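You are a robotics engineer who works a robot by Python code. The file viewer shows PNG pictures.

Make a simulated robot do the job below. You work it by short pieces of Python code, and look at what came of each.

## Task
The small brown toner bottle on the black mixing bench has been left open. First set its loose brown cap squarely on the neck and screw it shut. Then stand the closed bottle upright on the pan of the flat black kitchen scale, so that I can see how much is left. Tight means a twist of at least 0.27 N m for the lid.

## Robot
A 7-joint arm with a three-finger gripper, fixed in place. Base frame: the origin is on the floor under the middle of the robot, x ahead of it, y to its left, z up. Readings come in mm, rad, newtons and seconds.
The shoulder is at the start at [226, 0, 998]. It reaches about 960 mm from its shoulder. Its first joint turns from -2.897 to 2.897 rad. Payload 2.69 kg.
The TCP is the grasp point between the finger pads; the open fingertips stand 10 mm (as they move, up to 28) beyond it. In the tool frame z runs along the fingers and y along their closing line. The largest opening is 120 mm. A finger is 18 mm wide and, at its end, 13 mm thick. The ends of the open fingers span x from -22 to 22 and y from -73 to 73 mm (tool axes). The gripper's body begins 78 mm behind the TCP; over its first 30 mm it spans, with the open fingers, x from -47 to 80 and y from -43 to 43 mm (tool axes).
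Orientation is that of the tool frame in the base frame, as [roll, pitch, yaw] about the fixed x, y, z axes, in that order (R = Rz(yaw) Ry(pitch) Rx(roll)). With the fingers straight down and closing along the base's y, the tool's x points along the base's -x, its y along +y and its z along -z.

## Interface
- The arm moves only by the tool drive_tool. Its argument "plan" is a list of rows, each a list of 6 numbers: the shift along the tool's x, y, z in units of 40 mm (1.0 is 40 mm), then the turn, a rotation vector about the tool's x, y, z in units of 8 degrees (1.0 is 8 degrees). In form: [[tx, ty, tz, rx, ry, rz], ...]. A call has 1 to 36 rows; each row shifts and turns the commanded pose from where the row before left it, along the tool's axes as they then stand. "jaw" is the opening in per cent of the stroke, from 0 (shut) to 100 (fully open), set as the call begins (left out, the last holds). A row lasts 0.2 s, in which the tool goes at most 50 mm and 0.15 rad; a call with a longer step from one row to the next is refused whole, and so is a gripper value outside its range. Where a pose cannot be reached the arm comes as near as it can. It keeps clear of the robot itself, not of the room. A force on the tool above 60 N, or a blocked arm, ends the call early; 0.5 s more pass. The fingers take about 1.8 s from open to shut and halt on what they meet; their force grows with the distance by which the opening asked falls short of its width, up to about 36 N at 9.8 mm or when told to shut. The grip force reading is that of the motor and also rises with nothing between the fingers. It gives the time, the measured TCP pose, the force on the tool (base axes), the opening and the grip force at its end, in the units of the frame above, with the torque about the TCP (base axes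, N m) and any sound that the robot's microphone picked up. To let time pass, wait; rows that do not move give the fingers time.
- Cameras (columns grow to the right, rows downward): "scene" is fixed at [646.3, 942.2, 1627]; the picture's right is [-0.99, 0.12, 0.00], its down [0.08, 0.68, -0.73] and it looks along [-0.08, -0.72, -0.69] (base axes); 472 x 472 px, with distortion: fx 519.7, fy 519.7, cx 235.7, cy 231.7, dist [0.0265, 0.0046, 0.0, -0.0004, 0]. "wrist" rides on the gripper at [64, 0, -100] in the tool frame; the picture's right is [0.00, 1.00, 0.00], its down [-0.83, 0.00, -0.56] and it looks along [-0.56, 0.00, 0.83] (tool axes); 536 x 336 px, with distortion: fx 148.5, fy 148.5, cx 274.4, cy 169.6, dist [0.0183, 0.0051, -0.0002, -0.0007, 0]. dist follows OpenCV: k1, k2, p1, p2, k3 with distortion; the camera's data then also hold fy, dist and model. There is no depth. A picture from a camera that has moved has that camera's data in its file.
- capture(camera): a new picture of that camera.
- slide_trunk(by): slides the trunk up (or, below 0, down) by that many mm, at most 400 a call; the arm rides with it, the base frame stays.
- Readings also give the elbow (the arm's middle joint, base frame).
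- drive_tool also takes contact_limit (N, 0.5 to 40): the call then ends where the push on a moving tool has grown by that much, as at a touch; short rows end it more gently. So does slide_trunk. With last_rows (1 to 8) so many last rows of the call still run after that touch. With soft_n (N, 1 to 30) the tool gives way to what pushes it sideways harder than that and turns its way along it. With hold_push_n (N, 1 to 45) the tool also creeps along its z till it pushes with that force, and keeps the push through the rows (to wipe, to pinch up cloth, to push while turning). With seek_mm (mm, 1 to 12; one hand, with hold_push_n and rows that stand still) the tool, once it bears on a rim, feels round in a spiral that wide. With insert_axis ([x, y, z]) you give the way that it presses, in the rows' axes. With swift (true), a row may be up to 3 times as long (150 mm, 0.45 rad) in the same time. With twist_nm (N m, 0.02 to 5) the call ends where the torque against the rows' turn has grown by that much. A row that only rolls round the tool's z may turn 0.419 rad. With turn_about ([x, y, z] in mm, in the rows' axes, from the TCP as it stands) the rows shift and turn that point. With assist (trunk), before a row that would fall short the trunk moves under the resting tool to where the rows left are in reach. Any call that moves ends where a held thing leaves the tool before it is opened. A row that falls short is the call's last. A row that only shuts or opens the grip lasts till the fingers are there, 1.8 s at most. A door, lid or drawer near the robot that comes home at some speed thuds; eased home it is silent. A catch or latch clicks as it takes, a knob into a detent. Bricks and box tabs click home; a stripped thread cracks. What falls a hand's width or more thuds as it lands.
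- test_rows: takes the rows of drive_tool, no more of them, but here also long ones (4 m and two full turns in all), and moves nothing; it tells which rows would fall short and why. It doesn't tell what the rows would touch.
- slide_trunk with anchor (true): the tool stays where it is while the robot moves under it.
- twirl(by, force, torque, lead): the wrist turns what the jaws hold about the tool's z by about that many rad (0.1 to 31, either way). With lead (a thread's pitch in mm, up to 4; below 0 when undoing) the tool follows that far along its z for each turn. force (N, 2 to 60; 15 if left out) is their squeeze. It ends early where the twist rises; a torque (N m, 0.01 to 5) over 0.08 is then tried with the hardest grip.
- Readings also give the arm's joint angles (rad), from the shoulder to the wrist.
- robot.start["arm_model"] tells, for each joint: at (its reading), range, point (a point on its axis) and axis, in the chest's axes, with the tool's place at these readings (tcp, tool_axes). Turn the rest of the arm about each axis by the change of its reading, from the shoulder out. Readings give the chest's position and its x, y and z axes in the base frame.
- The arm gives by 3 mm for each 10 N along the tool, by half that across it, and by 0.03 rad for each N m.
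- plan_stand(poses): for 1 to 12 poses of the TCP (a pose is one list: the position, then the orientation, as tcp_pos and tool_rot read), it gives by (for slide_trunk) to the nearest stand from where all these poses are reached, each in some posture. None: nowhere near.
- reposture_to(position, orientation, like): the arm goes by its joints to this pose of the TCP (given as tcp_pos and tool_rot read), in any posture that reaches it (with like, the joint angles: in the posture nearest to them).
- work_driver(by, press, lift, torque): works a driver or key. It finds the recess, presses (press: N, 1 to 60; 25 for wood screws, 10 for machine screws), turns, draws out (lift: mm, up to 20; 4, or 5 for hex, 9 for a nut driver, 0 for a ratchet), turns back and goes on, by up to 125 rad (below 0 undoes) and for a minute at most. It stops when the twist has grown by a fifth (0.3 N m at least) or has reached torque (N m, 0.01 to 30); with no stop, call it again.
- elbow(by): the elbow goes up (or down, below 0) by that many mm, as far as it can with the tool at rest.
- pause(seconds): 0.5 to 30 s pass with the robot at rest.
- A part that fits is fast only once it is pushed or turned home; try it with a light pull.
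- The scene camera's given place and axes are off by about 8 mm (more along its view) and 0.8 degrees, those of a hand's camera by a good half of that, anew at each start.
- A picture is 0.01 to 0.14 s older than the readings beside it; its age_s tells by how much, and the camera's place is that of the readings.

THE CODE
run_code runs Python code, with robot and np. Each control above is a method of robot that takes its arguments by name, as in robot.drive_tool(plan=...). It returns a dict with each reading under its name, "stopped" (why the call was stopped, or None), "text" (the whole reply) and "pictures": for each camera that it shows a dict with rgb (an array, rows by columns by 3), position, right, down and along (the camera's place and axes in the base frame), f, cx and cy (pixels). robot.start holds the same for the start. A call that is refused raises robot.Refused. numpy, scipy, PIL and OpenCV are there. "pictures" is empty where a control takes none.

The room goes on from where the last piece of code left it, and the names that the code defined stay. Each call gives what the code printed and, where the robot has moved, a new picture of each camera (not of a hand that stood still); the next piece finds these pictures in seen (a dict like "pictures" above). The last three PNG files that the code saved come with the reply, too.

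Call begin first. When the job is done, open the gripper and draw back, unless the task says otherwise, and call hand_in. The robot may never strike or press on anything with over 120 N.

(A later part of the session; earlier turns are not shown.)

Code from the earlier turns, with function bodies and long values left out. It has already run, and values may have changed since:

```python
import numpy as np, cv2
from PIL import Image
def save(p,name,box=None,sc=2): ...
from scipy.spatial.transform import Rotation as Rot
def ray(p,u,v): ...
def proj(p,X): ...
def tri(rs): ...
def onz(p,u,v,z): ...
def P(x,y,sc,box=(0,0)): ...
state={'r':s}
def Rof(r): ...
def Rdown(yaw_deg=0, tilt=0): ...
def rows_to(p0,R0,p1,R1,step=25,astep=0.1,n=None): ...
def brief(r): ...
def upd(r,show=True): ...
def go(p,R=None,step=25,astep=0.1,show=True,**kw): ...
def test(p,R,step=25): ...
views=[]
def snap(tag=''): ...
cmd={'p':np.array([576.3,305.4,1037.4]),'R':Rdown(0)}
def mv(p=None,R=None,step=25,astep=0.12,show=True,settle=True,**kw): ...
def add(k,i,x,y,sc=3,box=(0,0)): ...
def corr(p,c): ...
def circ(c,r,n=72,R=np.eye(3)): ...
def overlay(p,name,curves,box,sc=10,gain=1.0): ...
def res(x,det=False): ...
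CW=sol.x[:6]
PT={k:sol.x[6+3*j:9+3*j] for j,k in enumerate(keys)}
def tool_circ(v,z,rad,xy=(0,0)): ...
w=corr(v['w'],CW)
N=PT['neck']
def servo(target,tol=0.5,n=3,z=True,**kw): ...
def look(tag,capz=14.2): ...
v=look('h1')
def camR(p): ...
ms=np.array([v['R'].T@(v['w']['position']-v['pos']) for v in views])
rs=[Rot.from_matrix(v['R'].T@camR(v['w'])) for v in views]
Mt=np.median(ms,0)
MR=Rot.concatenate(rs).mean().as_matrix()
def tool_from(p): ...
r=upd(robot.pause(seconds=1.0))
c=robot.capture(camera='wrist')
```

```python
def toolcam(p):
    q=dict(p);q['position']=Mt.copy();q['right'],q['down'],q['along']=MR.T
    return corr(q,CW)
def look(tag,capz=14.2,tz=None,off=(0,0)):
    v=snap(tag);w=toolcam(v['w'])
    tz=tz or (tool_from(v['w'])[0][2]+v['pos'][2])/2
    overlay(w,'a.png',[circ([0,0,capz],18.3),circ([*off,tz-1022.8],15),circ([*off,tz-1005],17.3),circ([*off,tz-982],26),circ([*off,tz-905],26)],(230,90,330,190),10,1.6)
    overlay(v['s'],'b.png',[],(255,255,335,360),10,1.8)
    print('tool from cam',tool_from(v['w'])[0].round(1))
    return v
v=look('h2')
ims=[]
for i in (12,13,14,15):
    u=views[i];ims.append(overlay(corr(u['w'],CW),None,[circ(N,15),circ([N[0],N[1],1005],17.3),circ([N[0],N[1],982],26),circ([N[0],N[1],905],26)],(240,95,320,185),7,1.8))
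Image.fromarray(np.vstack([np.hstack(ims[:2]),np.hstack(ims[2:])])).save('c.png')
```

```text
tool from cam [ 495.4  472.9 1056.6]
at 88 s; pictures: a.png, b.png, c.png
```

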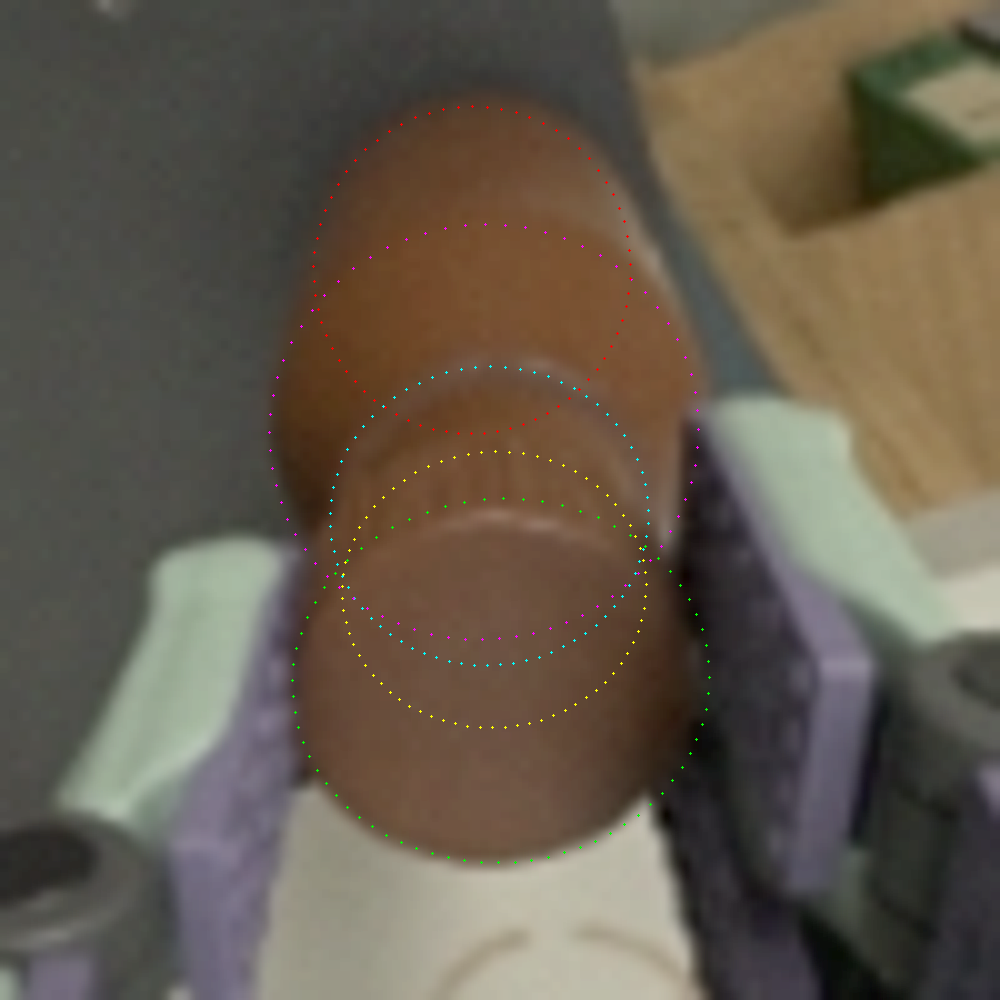

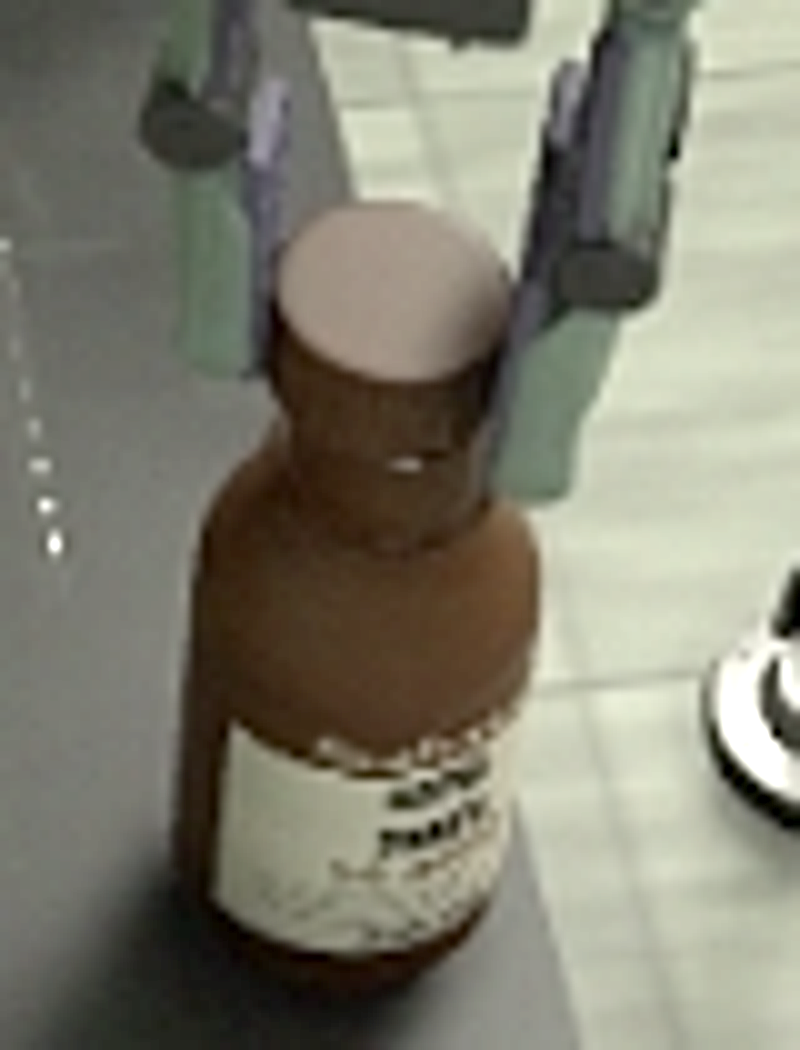

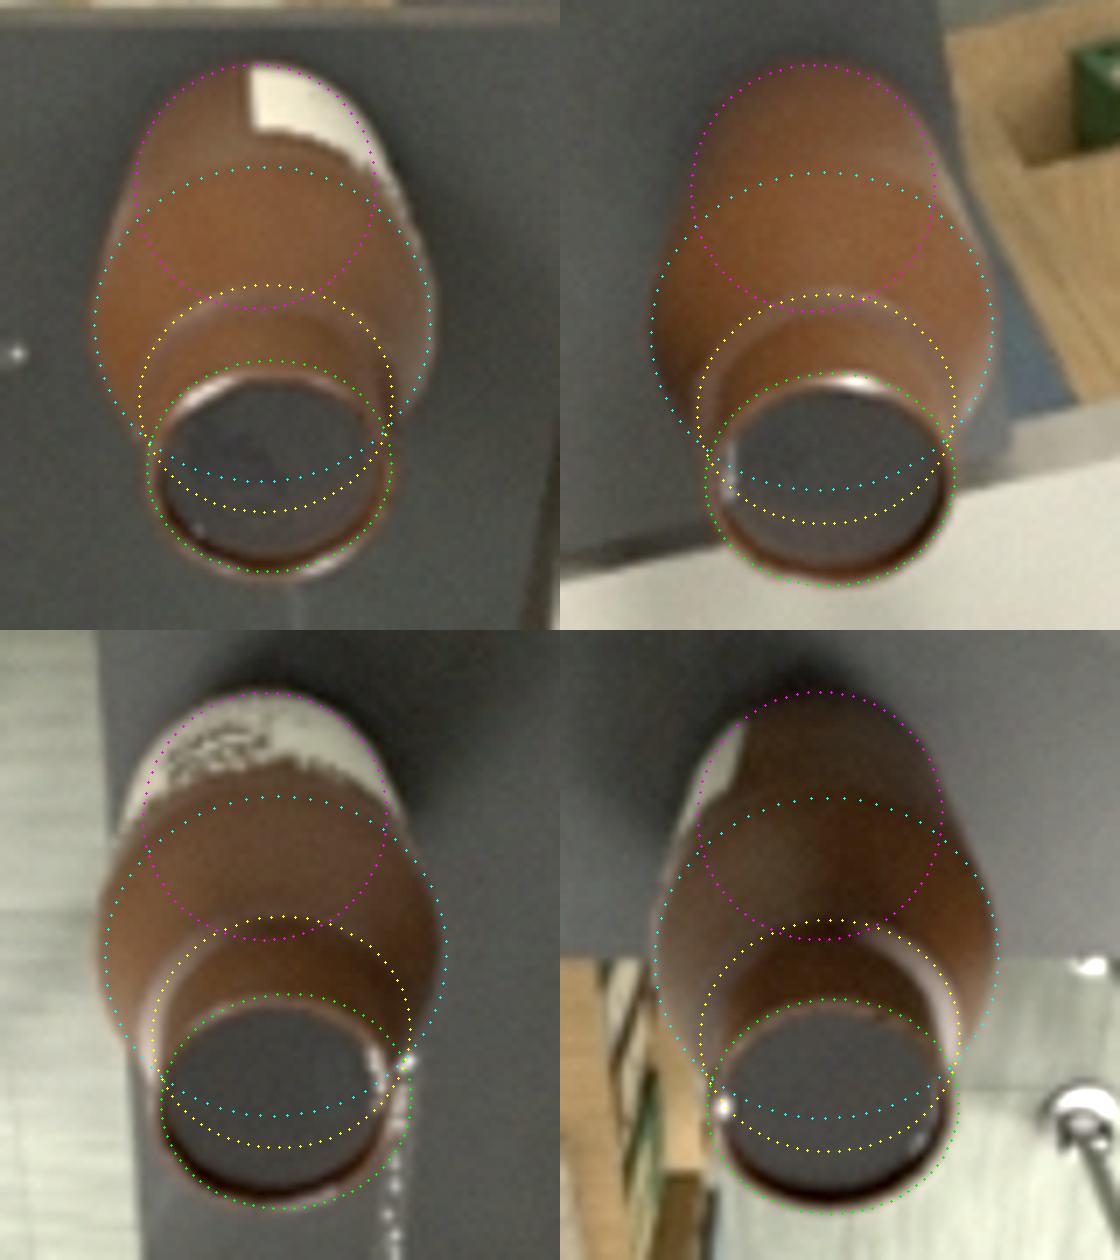

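```python
d=cmd['R']@np.array([0.8,1.0,0]);mv(cmd['p']+d,step=2)
v=look('h3')
import shutil;shutil.copy('a.png','c.png')
r=mv(cmd['p']+[0,0,-18],step=1.0,settle=False,contact_limit=3)
r=upd(robot.pause(seconds=0.6));print(r['text'])
v=look('h4')
```

```text
t 88.3 pos [493.4, 472.6, 1057.9] rot [3.137, 0.003, -1.923] F [-0.2, 0.4, -0.1] T [0.02, 0.01, 0.0] open 34.7 grip 35.3 stopped None
   elbow [517.6, 134.8, 1155.4] q [-0.332, 2.007, -1.309, 1.29, -1.199, 1.916, -2.615]
tool from cam [ 493.2  472.8 1057.6]
t 90.3 pos [493.4, 473.4, 1052.5] rot [3.137, 0.002, -1.923] F [0.3, -1.2, 0.5] T [0.0, 0.0, 0.0] open 34.7 grip 35.7 stopped stopped in row 7: the force on the tool changed by as much as was asked; the commanded pose now lies on the row's line, as far along as the tool got
   elbow [520.0, 139.4, 1156.5] q [-0.33, 2.0, -1.312, 1.299, -1.201, 1.909, -2.609]
t 90.9 pos [493.4, 473.3, 1052.6] rot [3.137, 0.002, -1.923] F [-0.7, 0.0, -0.4] T [-0.01, 0.01, 0.01] open 34.7 grip 35.9 stopped None
time: 90.9
tcp_pos: [493.4, 473.3, 1052.6]
tool_rot: [3.137, 0.002, -1.923]
ft_force: [-0.7, 0.0, -0.4]
mean force: [0.1, 0.0, 0.32]
ft_torque: [-0.01, 0.01, 0.01]
opening: 34.7
grip_force: 35.9
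joint angles: [-0.33, 2.0, -1.312, 1.299, -1.201, 1.909, -2.609]
elbow: [520.0, 139.4, 1156.5]
trunk travel left (down, up): [-575.0, 38.0]
chest position: [125.1, 0.5, 998.4]
chest axes: [[1.0, 0.0, 0.0], [0.0, 1.0, 0.0], [0.0, 0.0, 1.0]]
tool from cam [ 492.6  472.8 1052.2]
at 91 s; pictures: scene, wrist, c.png, a.png, b.png
```

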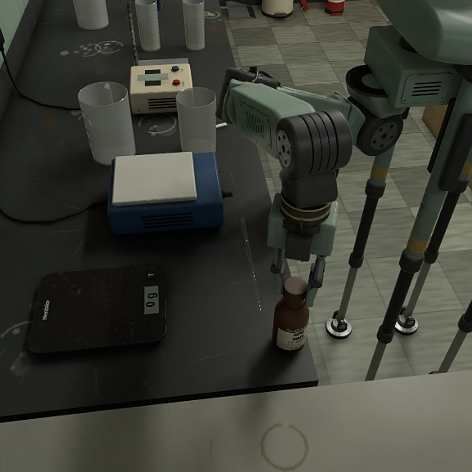

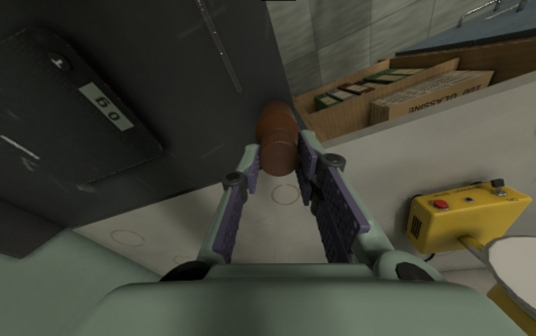

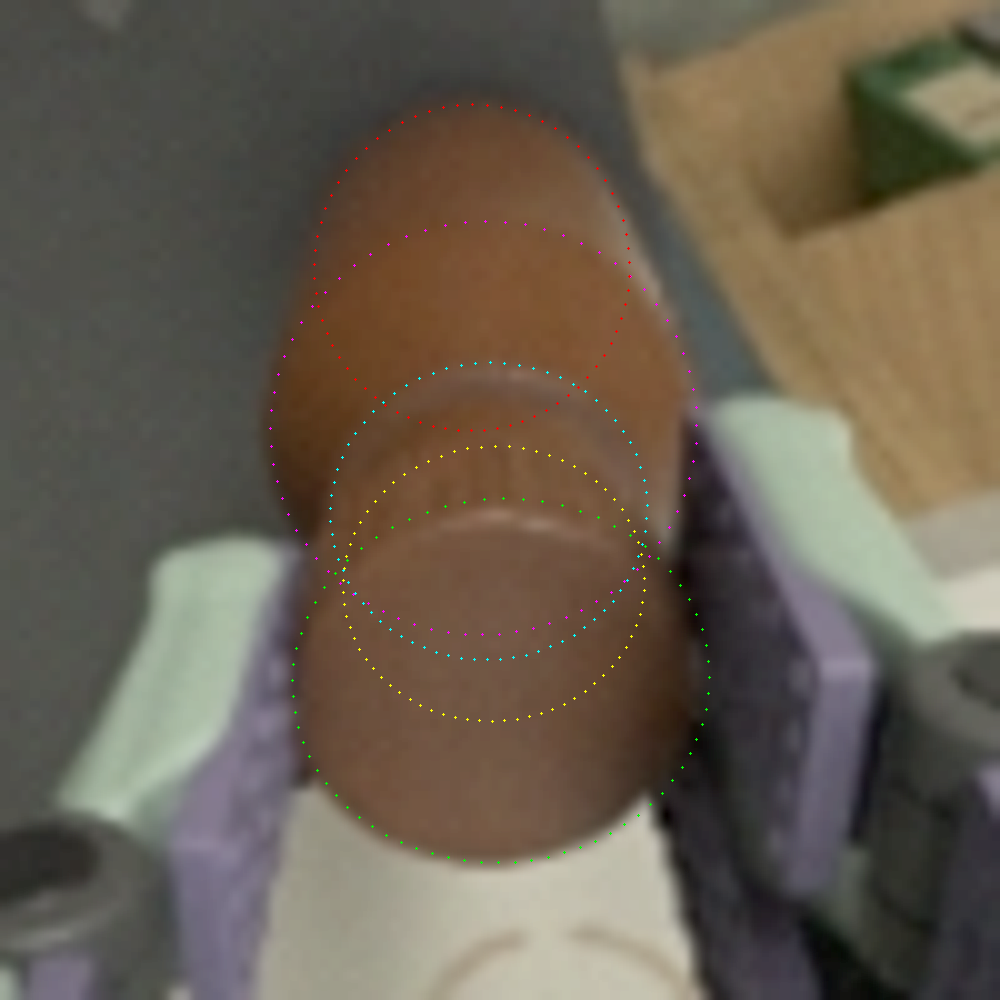

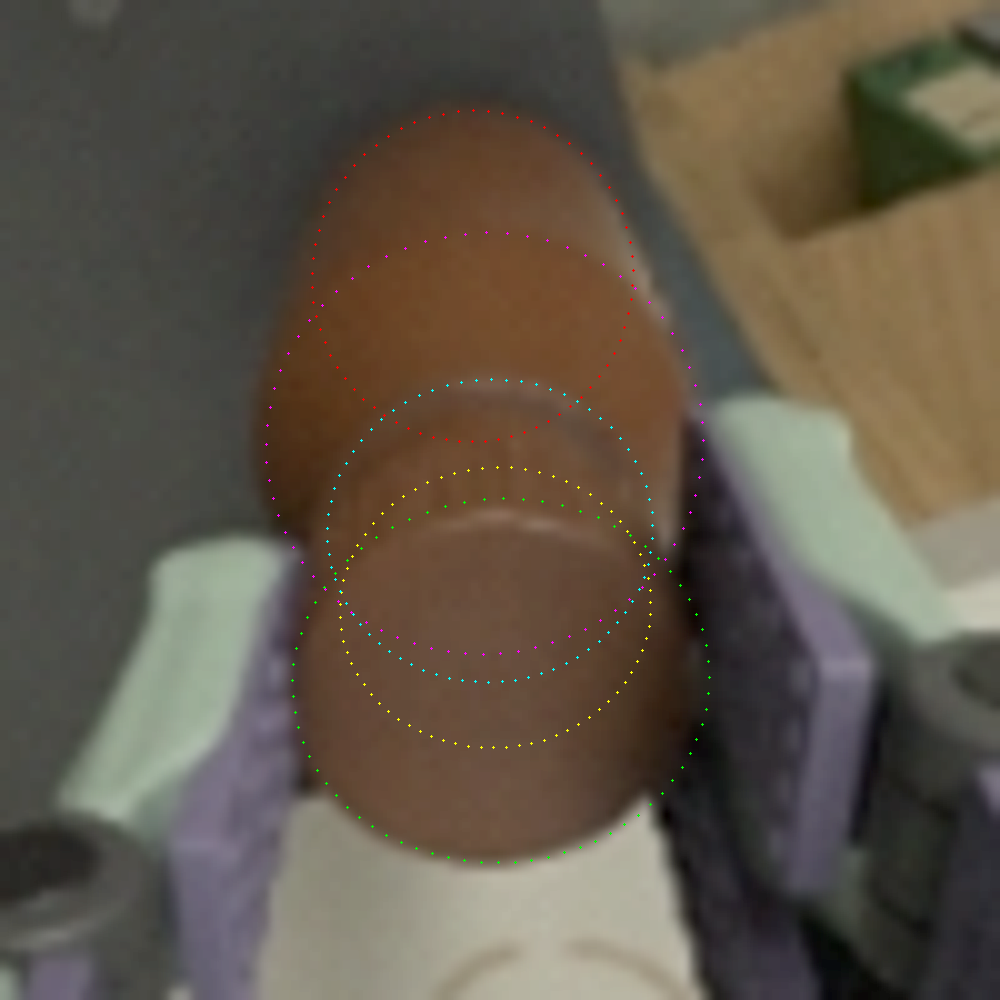

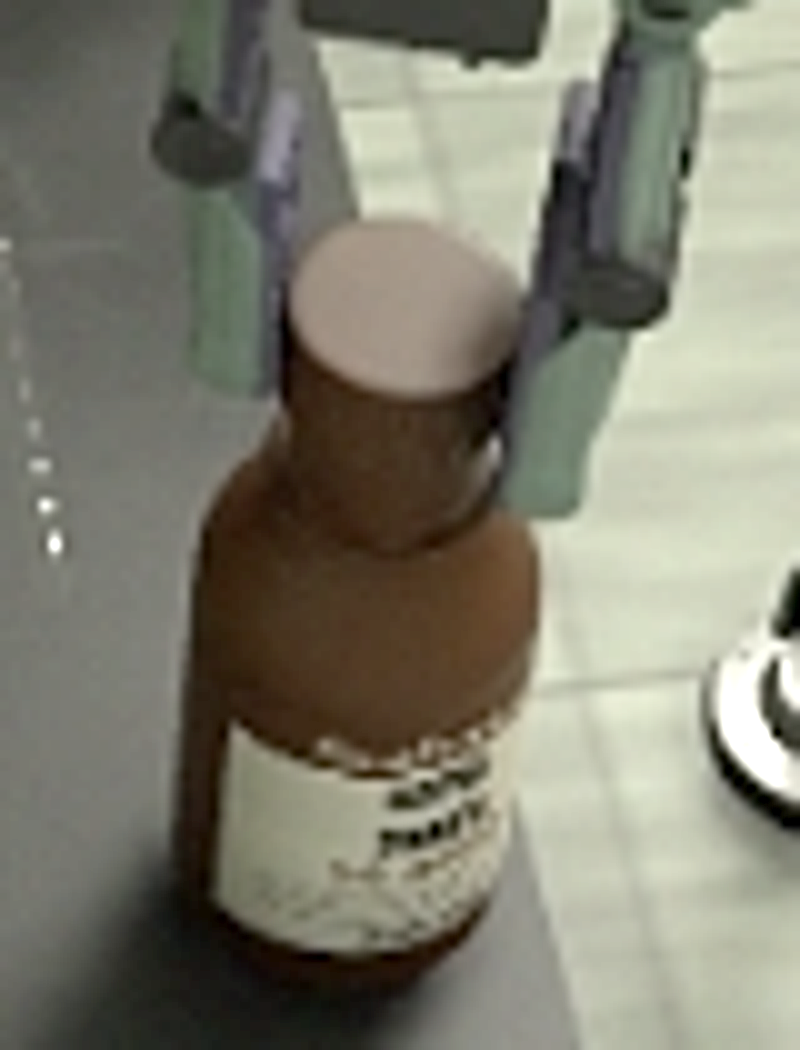

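```python
print(cmd['p'])
def rel(dx,dy,dz,n=1,still=2,**kw):
    rows=[[dx/40/n,dy/40/n,dz/40/n,0,0,0]]*n+[[0]*6]*still
    r=robot.drive_tool(plan=rows,**kw)
    cmd['p']=cmd['p']+cmd['R']@np.array([dx,dy,dz]) if r['stopped'] is None else np.array(r['tcp_pos'])
    return upd(r)
rel(0,0,-2.5)
rel(0.2,-1.0,0)
v=look('h5')
```

```text
[ 493.4  473.4 1052.5]
t 91.5 pos [494.7, 473.6, 1056.6] rot [3.137, 0.002, -1.923] F [-0.3, -0.5, -2.1] T [0.0, 0.01, 0.01] open 34.7 grip 36.1 stopped None
t 92.2 pos [493.7, 471.9, 1056.4] rot [3.137, 0.003, -1.923] F [0.1, -0.5, 0.6] T [-0.01, 0.02, 0.01] open 34.7 grip 35.6 stopped None
tool from cam [ 495.1  473.8 1056.5]
at 92 s; pictures: scene, wrist, a.png, b.png
```

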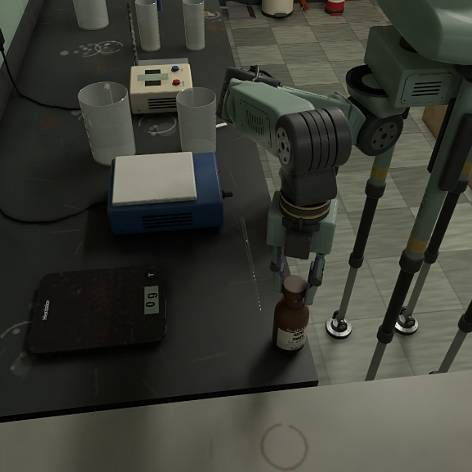

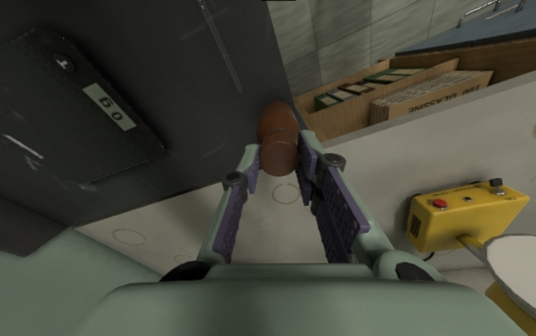

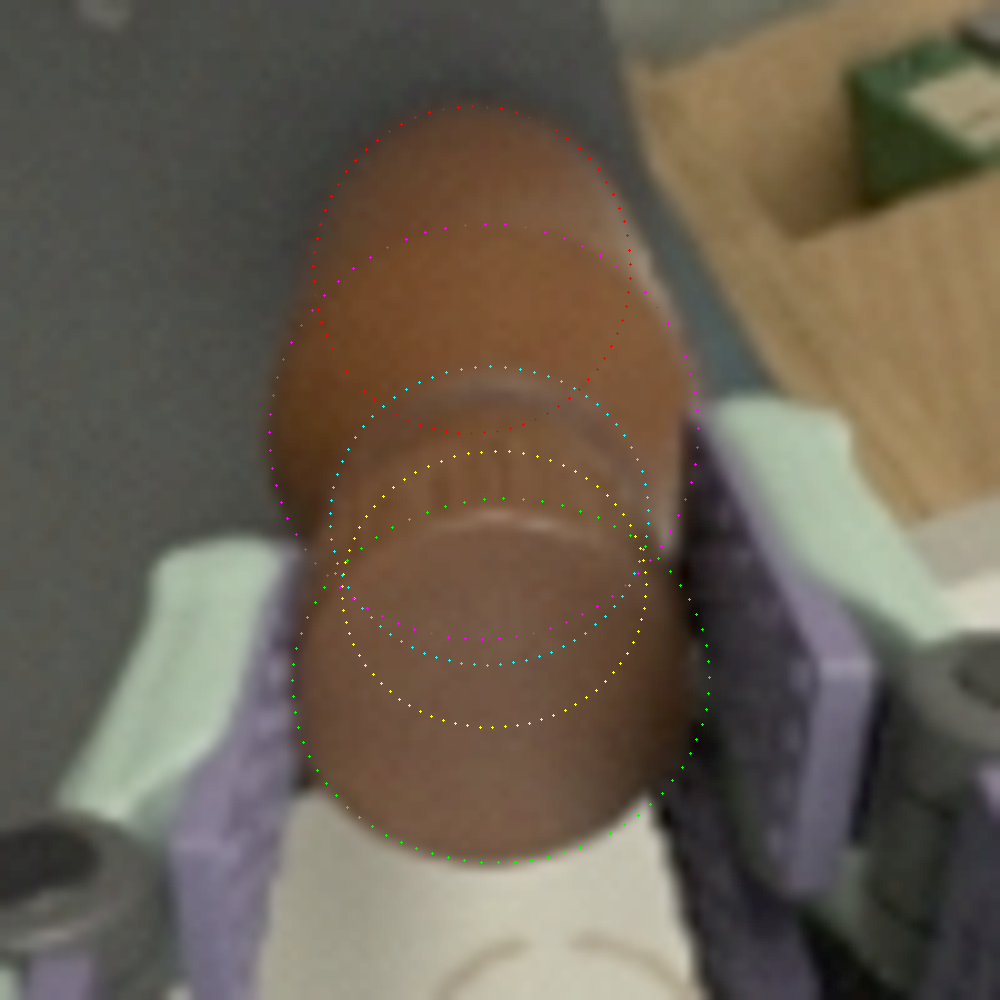

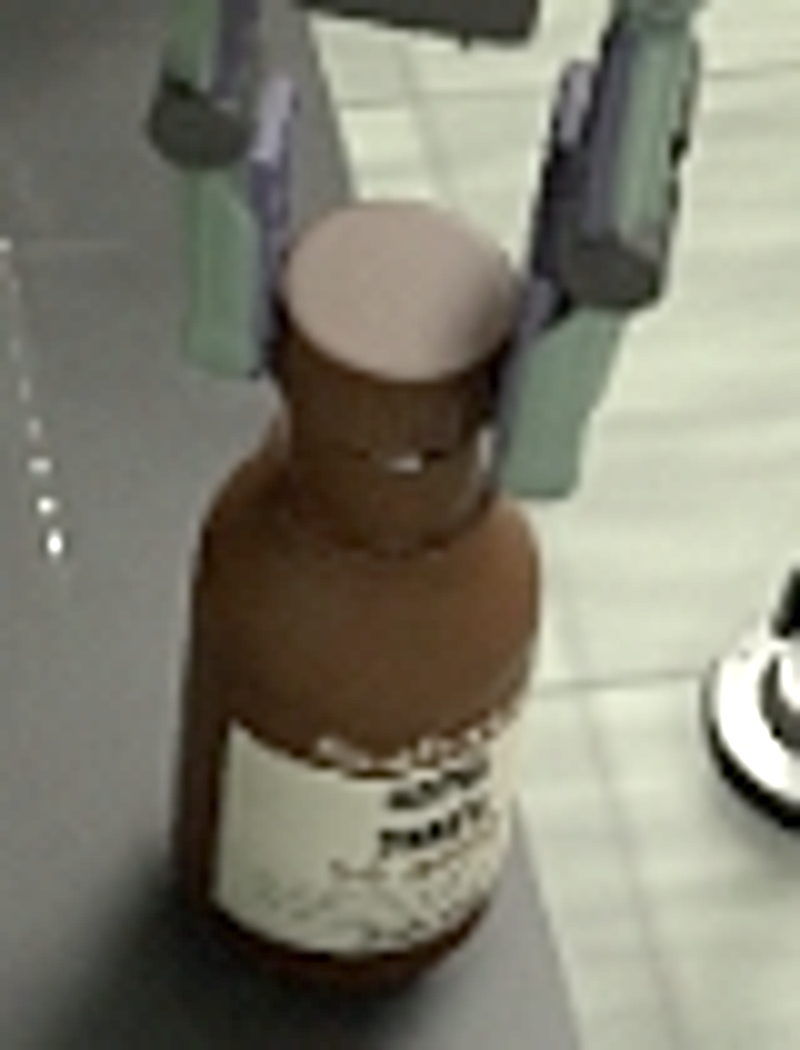

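```python
def down(dist,lim=3,step=1.0,pre=(0,0)):
    n=int(np.ceil(dist/step))
    rows=[[pre[0]/40,pre[1]/40,step/40,0,0,0]]+[[0,0,step/40,0,0,0]]*(n-1)
    r=robot.drive_tool(plan=rows,contact_limit=lim)
    cmd['p']=cmd['p']+cmd['R']@np.array([*pre,n*step]) if r['stopped'] is None else np.array(r['tcp_pos'])
    upd(r)
    r2=upd(robot.pause(seconds=0.6));print('mean',r2['mean force'])
    return r
down(18,4,1.0,(-0.3,-0.5))
v=look('h6')
```

```text
t 93.7 pos [494.8, 472.8, 1052.4] rot [3.137, 0.002, -1.923] F [-0.9, 0.4, 0.3] T [-0.03, -0.01, 0.0] open 34.7 grip 36.1 stopped stopped in row 5: the force on the tool changed by as much as was asked; the commanded pose now lies on the row's line, as far along as the tool got
t 94.3 pos [494.9, 472.8, 1052.4] rot [3.137, 0.002, -1.923] F [0.0, 0.5, 0.6] T [-0.02, 0.01, -0.01] open 34.7 grip 35.8 stopped None
mean [-0.07, 0.05, -0.14]
tool from cam [ 494.6  472.4 1052.1]
at 94 s; pictures: scene, wrist, a.png, b.png
```

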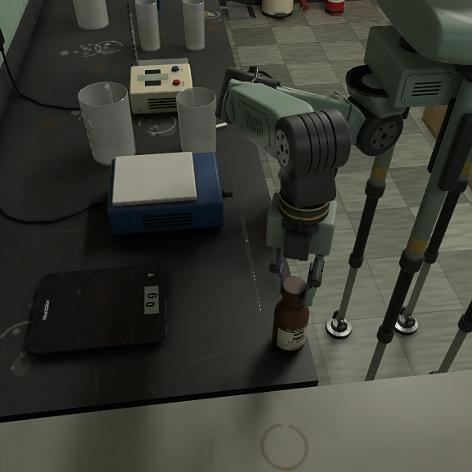

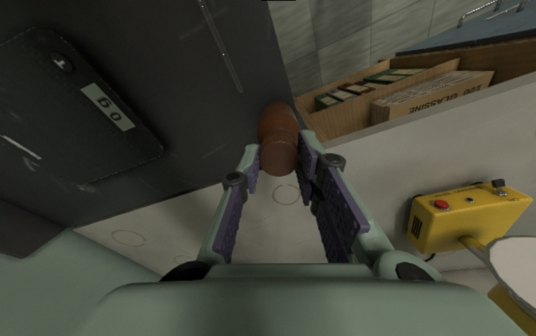

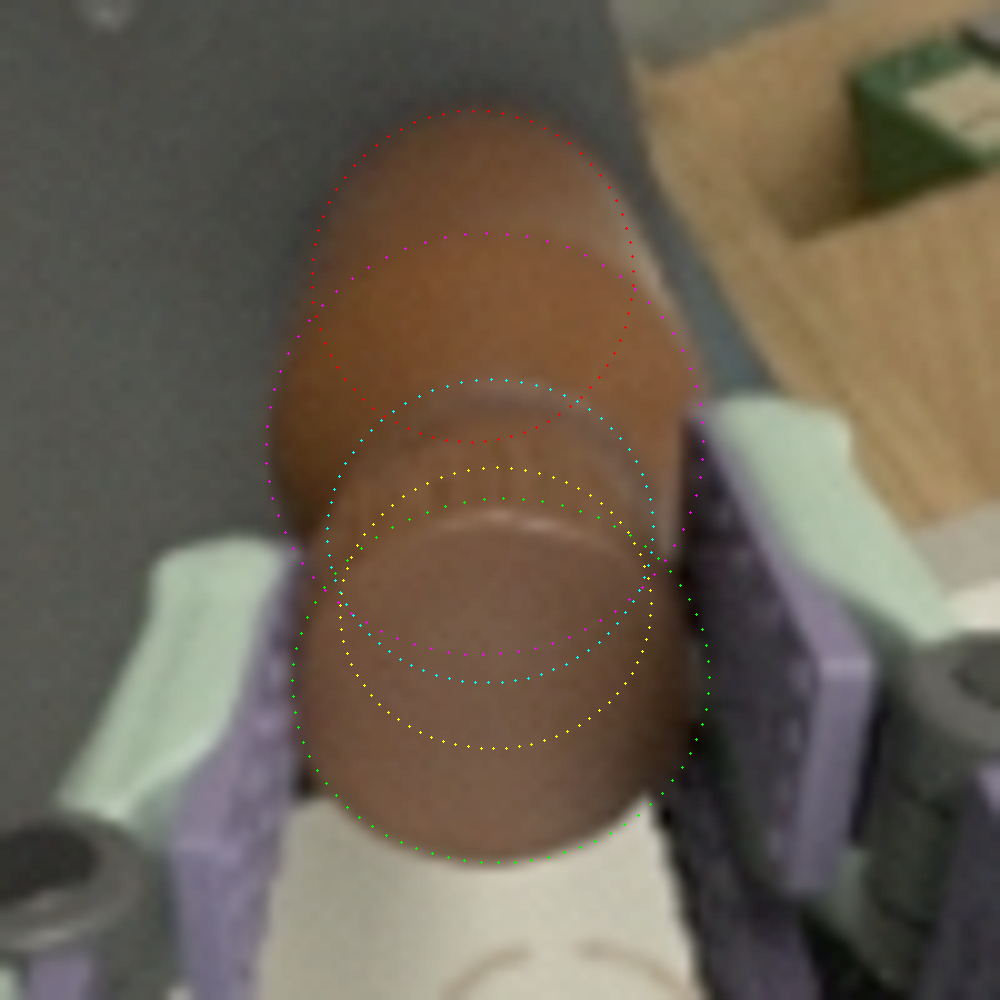

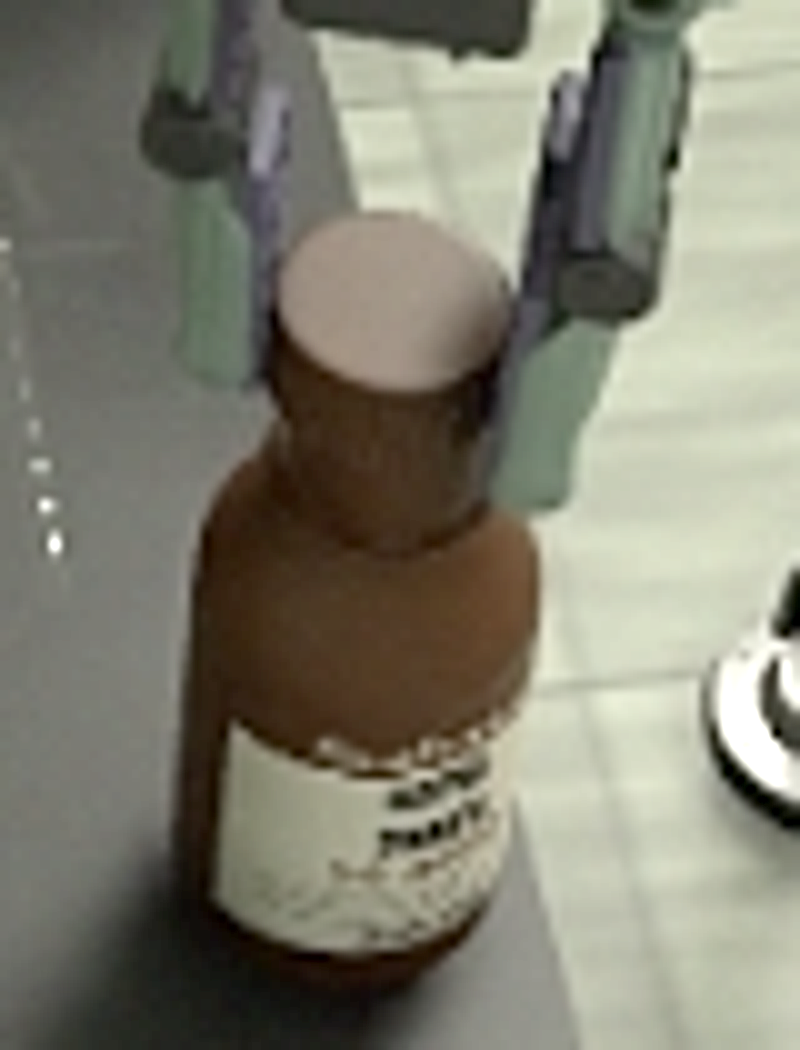

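```python
r=upd(robot.drive_tool(plan=[[0]*6]*5,hold_push_n=8,seek_mm=3));print(r['text'])
cmd['p']=np.array(r['tcp_pos'])
v=look('h7')
```

```text
t 111.4 pos [496.6, 472.2, 1052.0] rot [3.133, 0.003, -1.93] F [-3.3, 0.1, 7.1] T [0.06, 0.21, 0.05] open 34.7 grip 36.1 stopped None
time: 111.4
tcp_pos: [496.6, 472.2, 1052.0]
tool_rot: [3.133, 0.003, -1.93]
ft_force: [-3.3, 0.1, 7.1]
mean force: [-0.13, 0.33, 7.93]
ft_torque: [0.06, 0.21, 0.05]
opening: 34.7
grip_force: 36.1
joint angles: [-0.326, 1.991, -1.306, 1.295, -1.208, 1.913, -2.608]
elbow: [521.8, 133.1, 1155.0]
joints allow a turn about the tool's z of: [5.585, -0.349]
the tool went since the first touch: [1.8, 0.0, 0.2]
trunk travel left (down, up): [-575.0, 38.0]
chest position: [124.7, 0.2, 998.5]
chest axes: [[1.0, 0.0, 0.0006], [0.0, 1.0, 0.0004], [-0.0006, -0.0004, 1.0]]
tool from cam [ 495.2  470.9 1053.6]
at 111 s; pictures: scene, wrist, a.png, b.png
```

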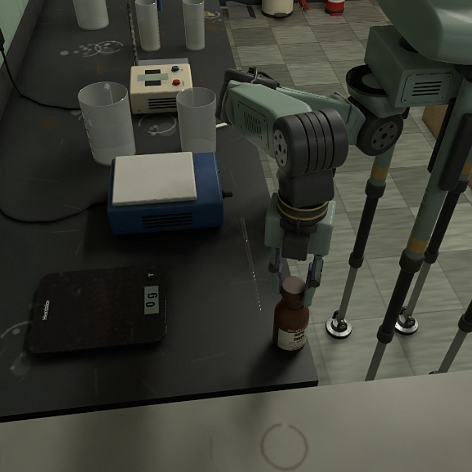

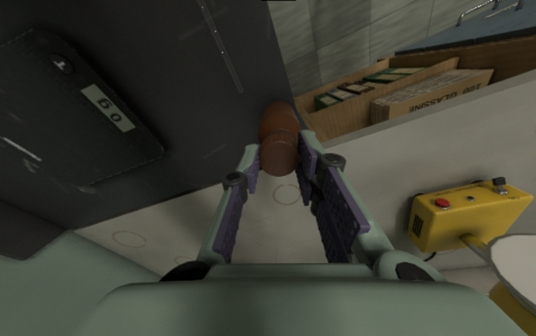

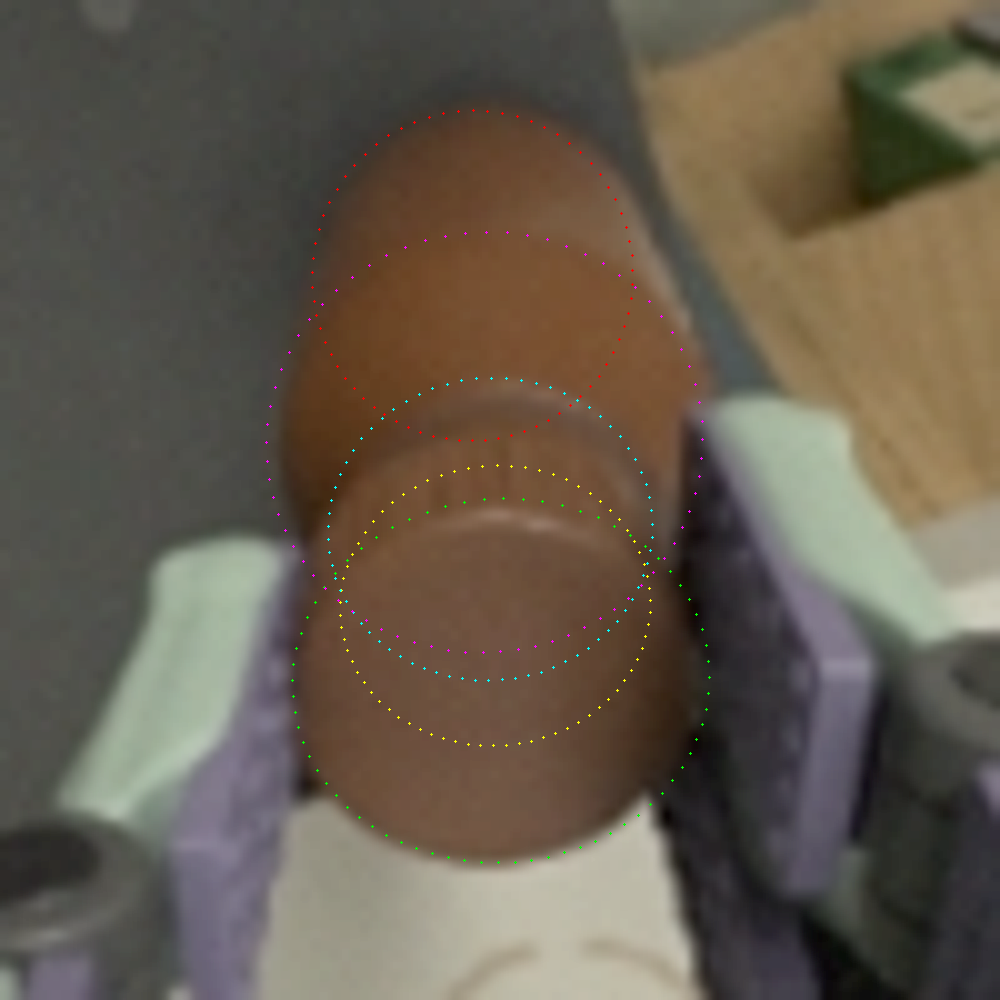

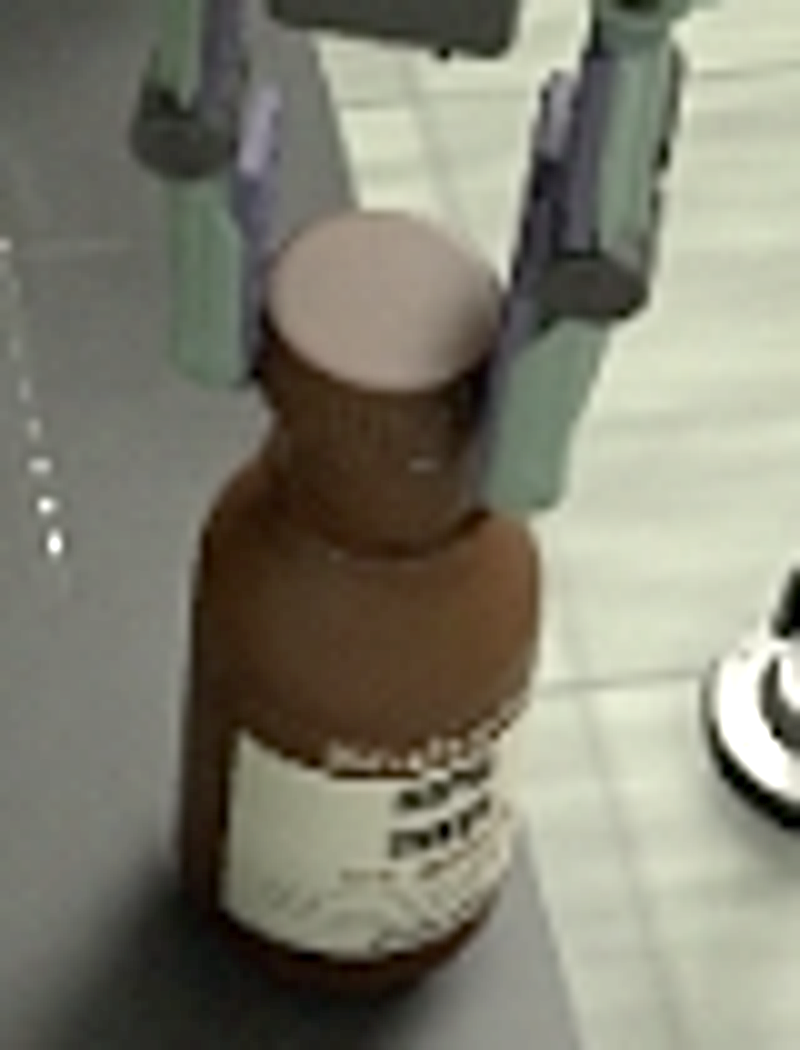

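```python
cmd['R']=Rdown(70)
d=cmd['R'].T@np.array([-1.5,0,0])
rel(d[0],d[1],-5,n=4)
rel(0,0,-22,n=4)
r=upd(robot.pause(seconds=0.6))
v=snap('i0');w=toolcam(v['w']);tz=(tool_from(v['w'])[0][2]+v['pos'][2])/2;print(tool_from(v['w'])[0],tz)
overlay(w,'a.png',[circ([0,0,14.2],18.3),circ([0,0,tz-1022.8],15),circ([0,0,30.6],18.3)],(248,105,312,185),16,1.8)
overlay(w,'c.png',[],(248,105,312,185),16,2.2)
overlay(v['s'],'b.png',[],(265,245,325,325),14,2.2)
```

```text
t 112.8 pos [495.6, 472.1, 1055.1] rot [3.139, 0.006, -1.921] F [-0.5, 0.6, -0.2] T [0.01, -0.01, 0.01] open 34.7 grip 35.8 stopped None
t 114.2 pos [495.8, 472.1, 1076.6] rot [3.139, 0.006, -1.921] F [-0.7, -1.2, 0.0] T [0.02, -0.01, 0.03] open 34.7 grip 35.4 stopped None
t 114.8 pos [495.9, 472.1, 1076.4] rot [3.139, 0.006, -1.921] F [0.4, 0.4, 0.0] T [-0.02, 0.02, 0.0] open 34.7 grip 36.4 stopped None
[ 497.21394677  471.51007343 1076.14613273] 1076.2730663649206
at 115 s; pictures: scene, wrist, a.png, c.png, b.png
```

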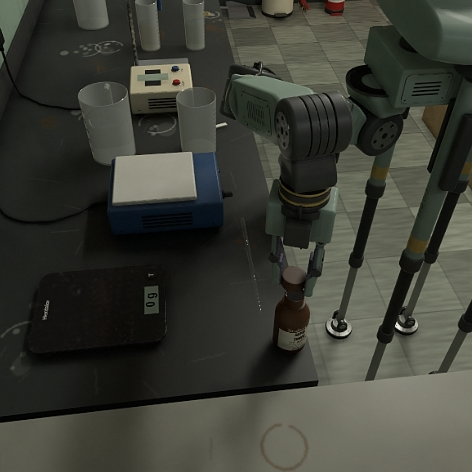

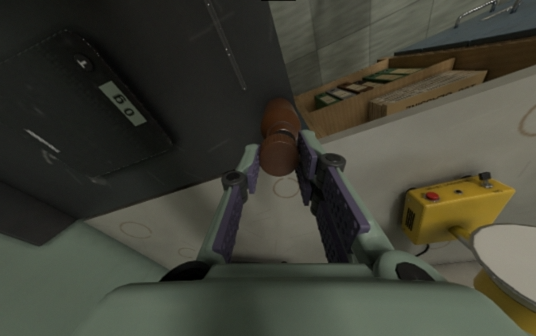

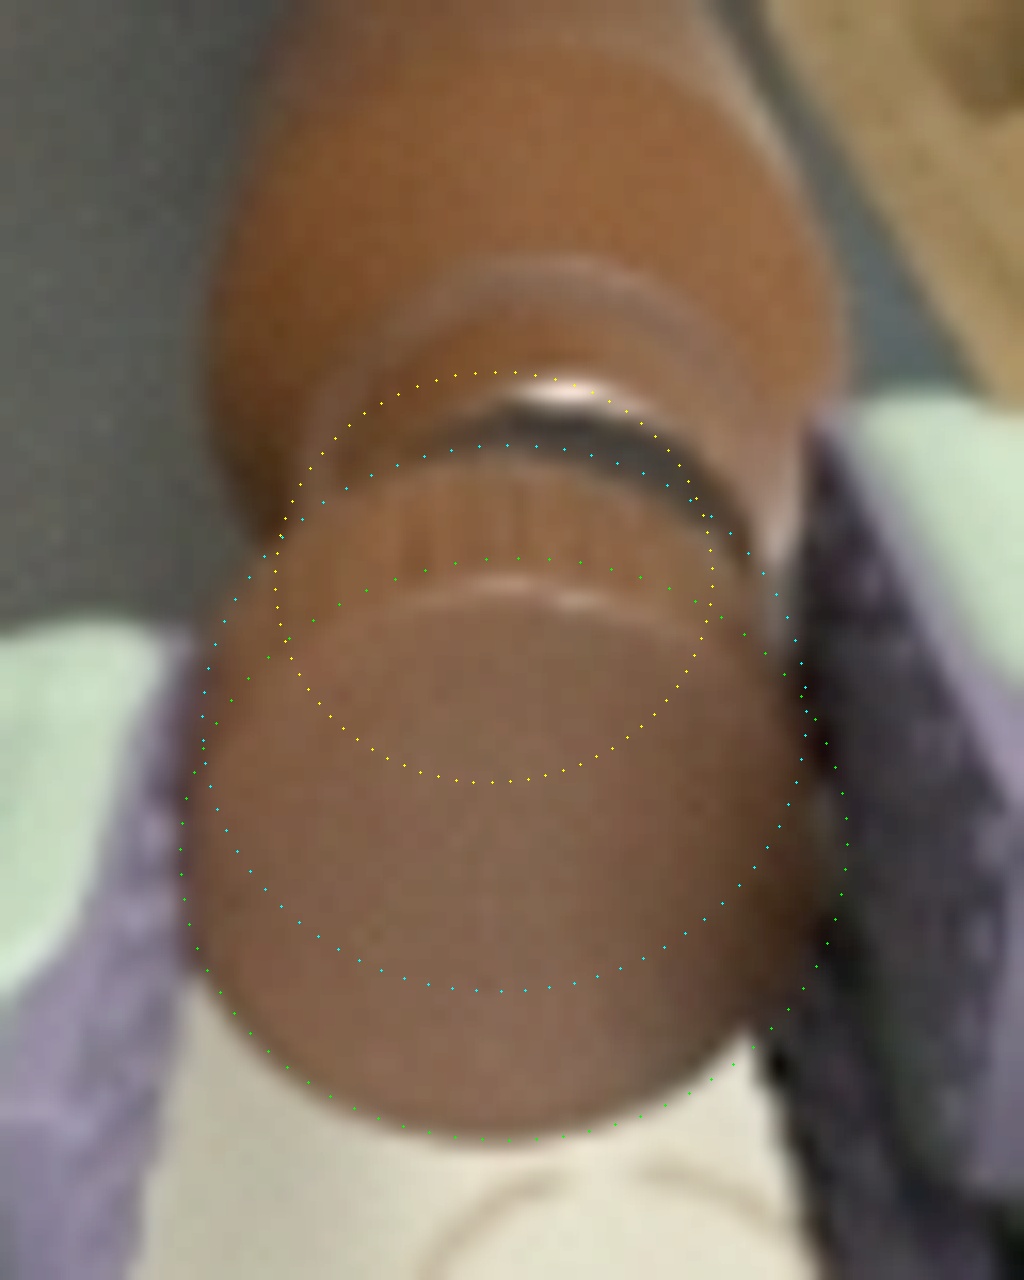

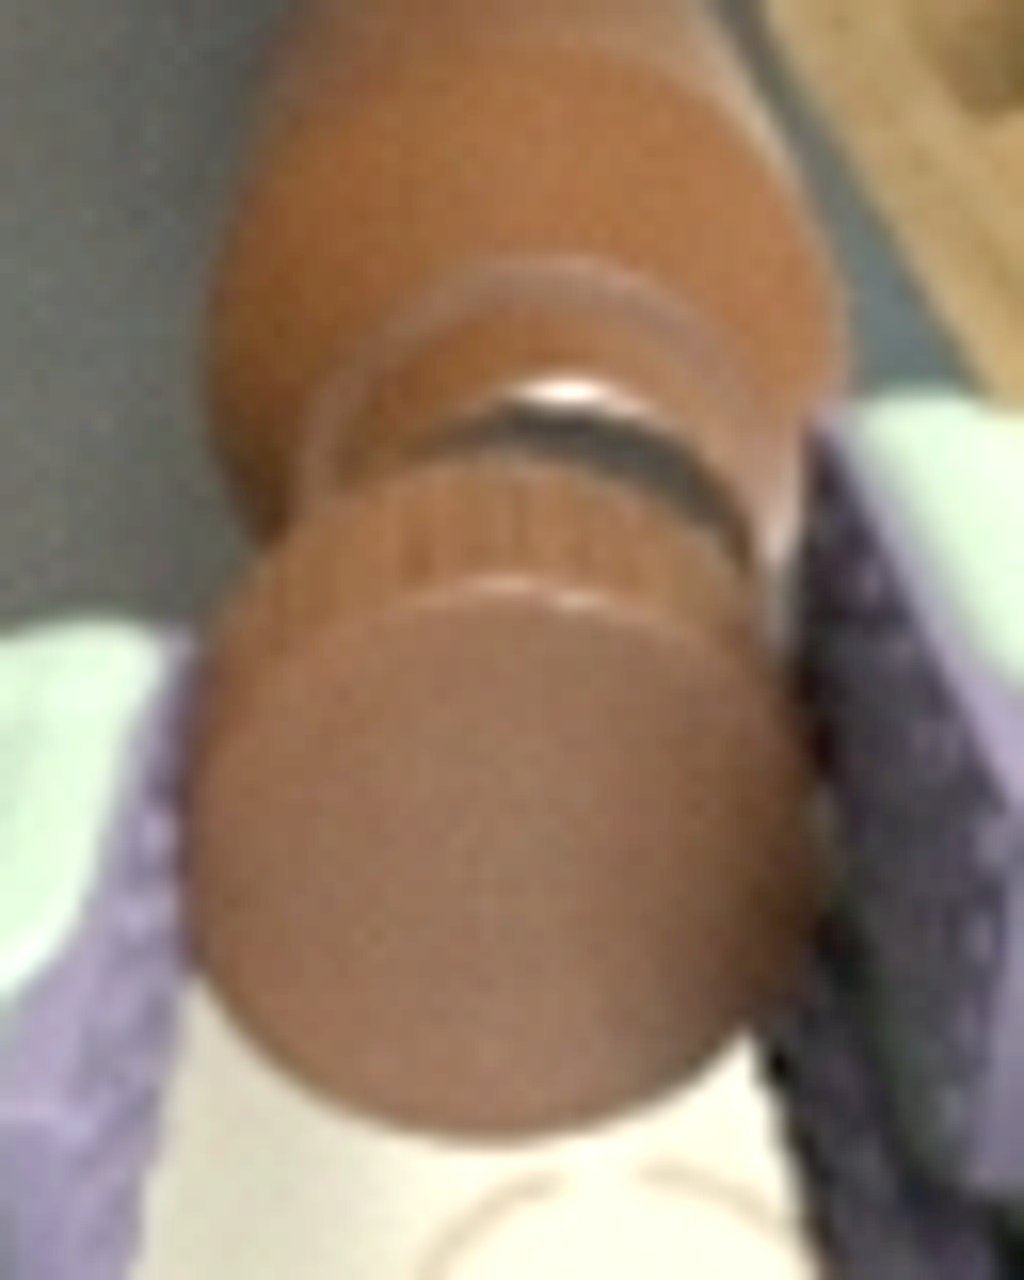

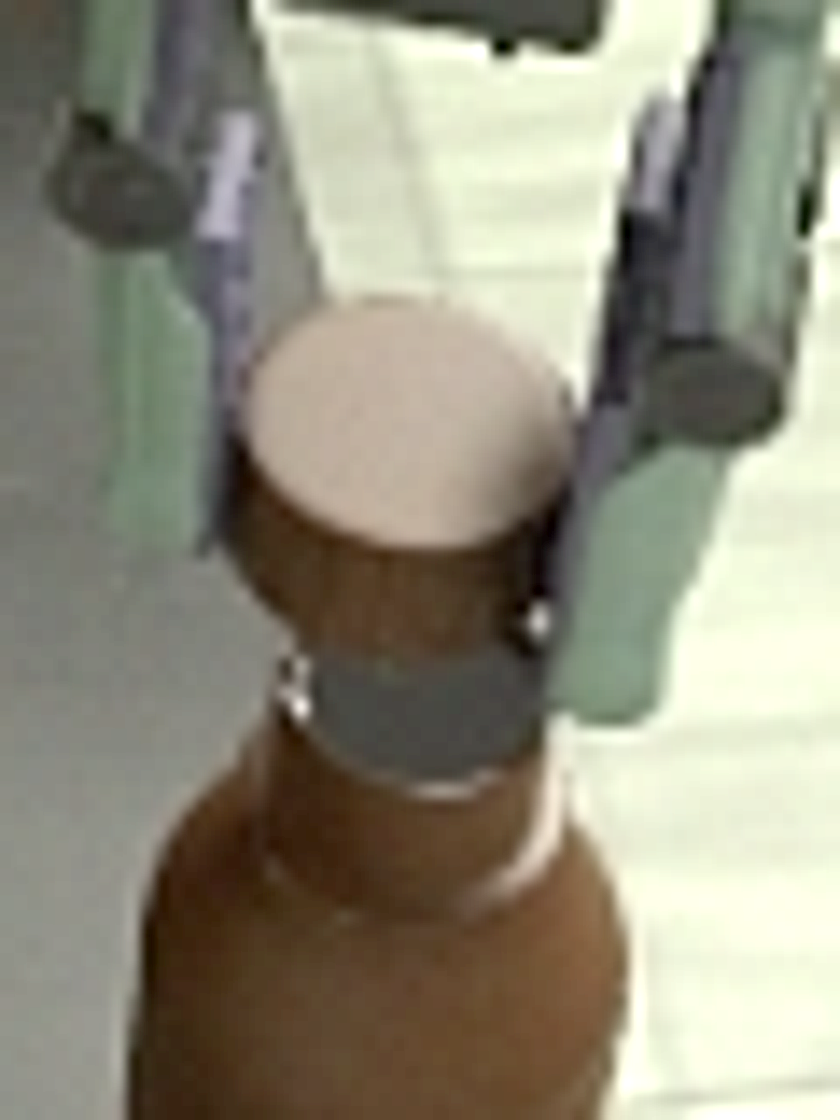

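```python
rel(0,3.6,10,n=3)
rel(0,0,10,n=4)
def look2(tag):
    v=snap(tag);w=toolcam(v['w']);tz=(tool_from(v['w'])[0][2]+v['pos'][2])/2
    co=(-0.3,-0.5)
    overlay(w,'a.png',[circ([*co,14.2],18.1),circ([*co,30.6],18.1),circ([*co,tz-1005],17.3),circ([*co,tz-982],26.2),circ([*co,tz-905],26.2)],(248,95,312,182),14,1.9)
    overlay(v['s'],'b.png',[],(260,260,330,355),12,2.2)
    print('tool from cam',tool_from(v['w'])[0].round(1))
    return v
v=look2('i1')
```

```text
t 115.9 pos [493.1, 474.2, 1065.4] rot [3.139, 0.006, -1.921] F [0.2, 0.3, 0.7] T [0.0, 0.01, 0.01] open 34.7 grip 35.8 stopped None
t 117.2 pos [490.8, 473.5, 1056.2] rot [3.139, 0.006, -1.921] F [0.0, -0.1, 0.0] T [0.02, 0.0, 0.0] open 34.7 grip 36.0 stopped None
tool from cam [ 490.9  473.  1056.4]
at 117 s; pictures: scene, wrist, a.png, b.png
```

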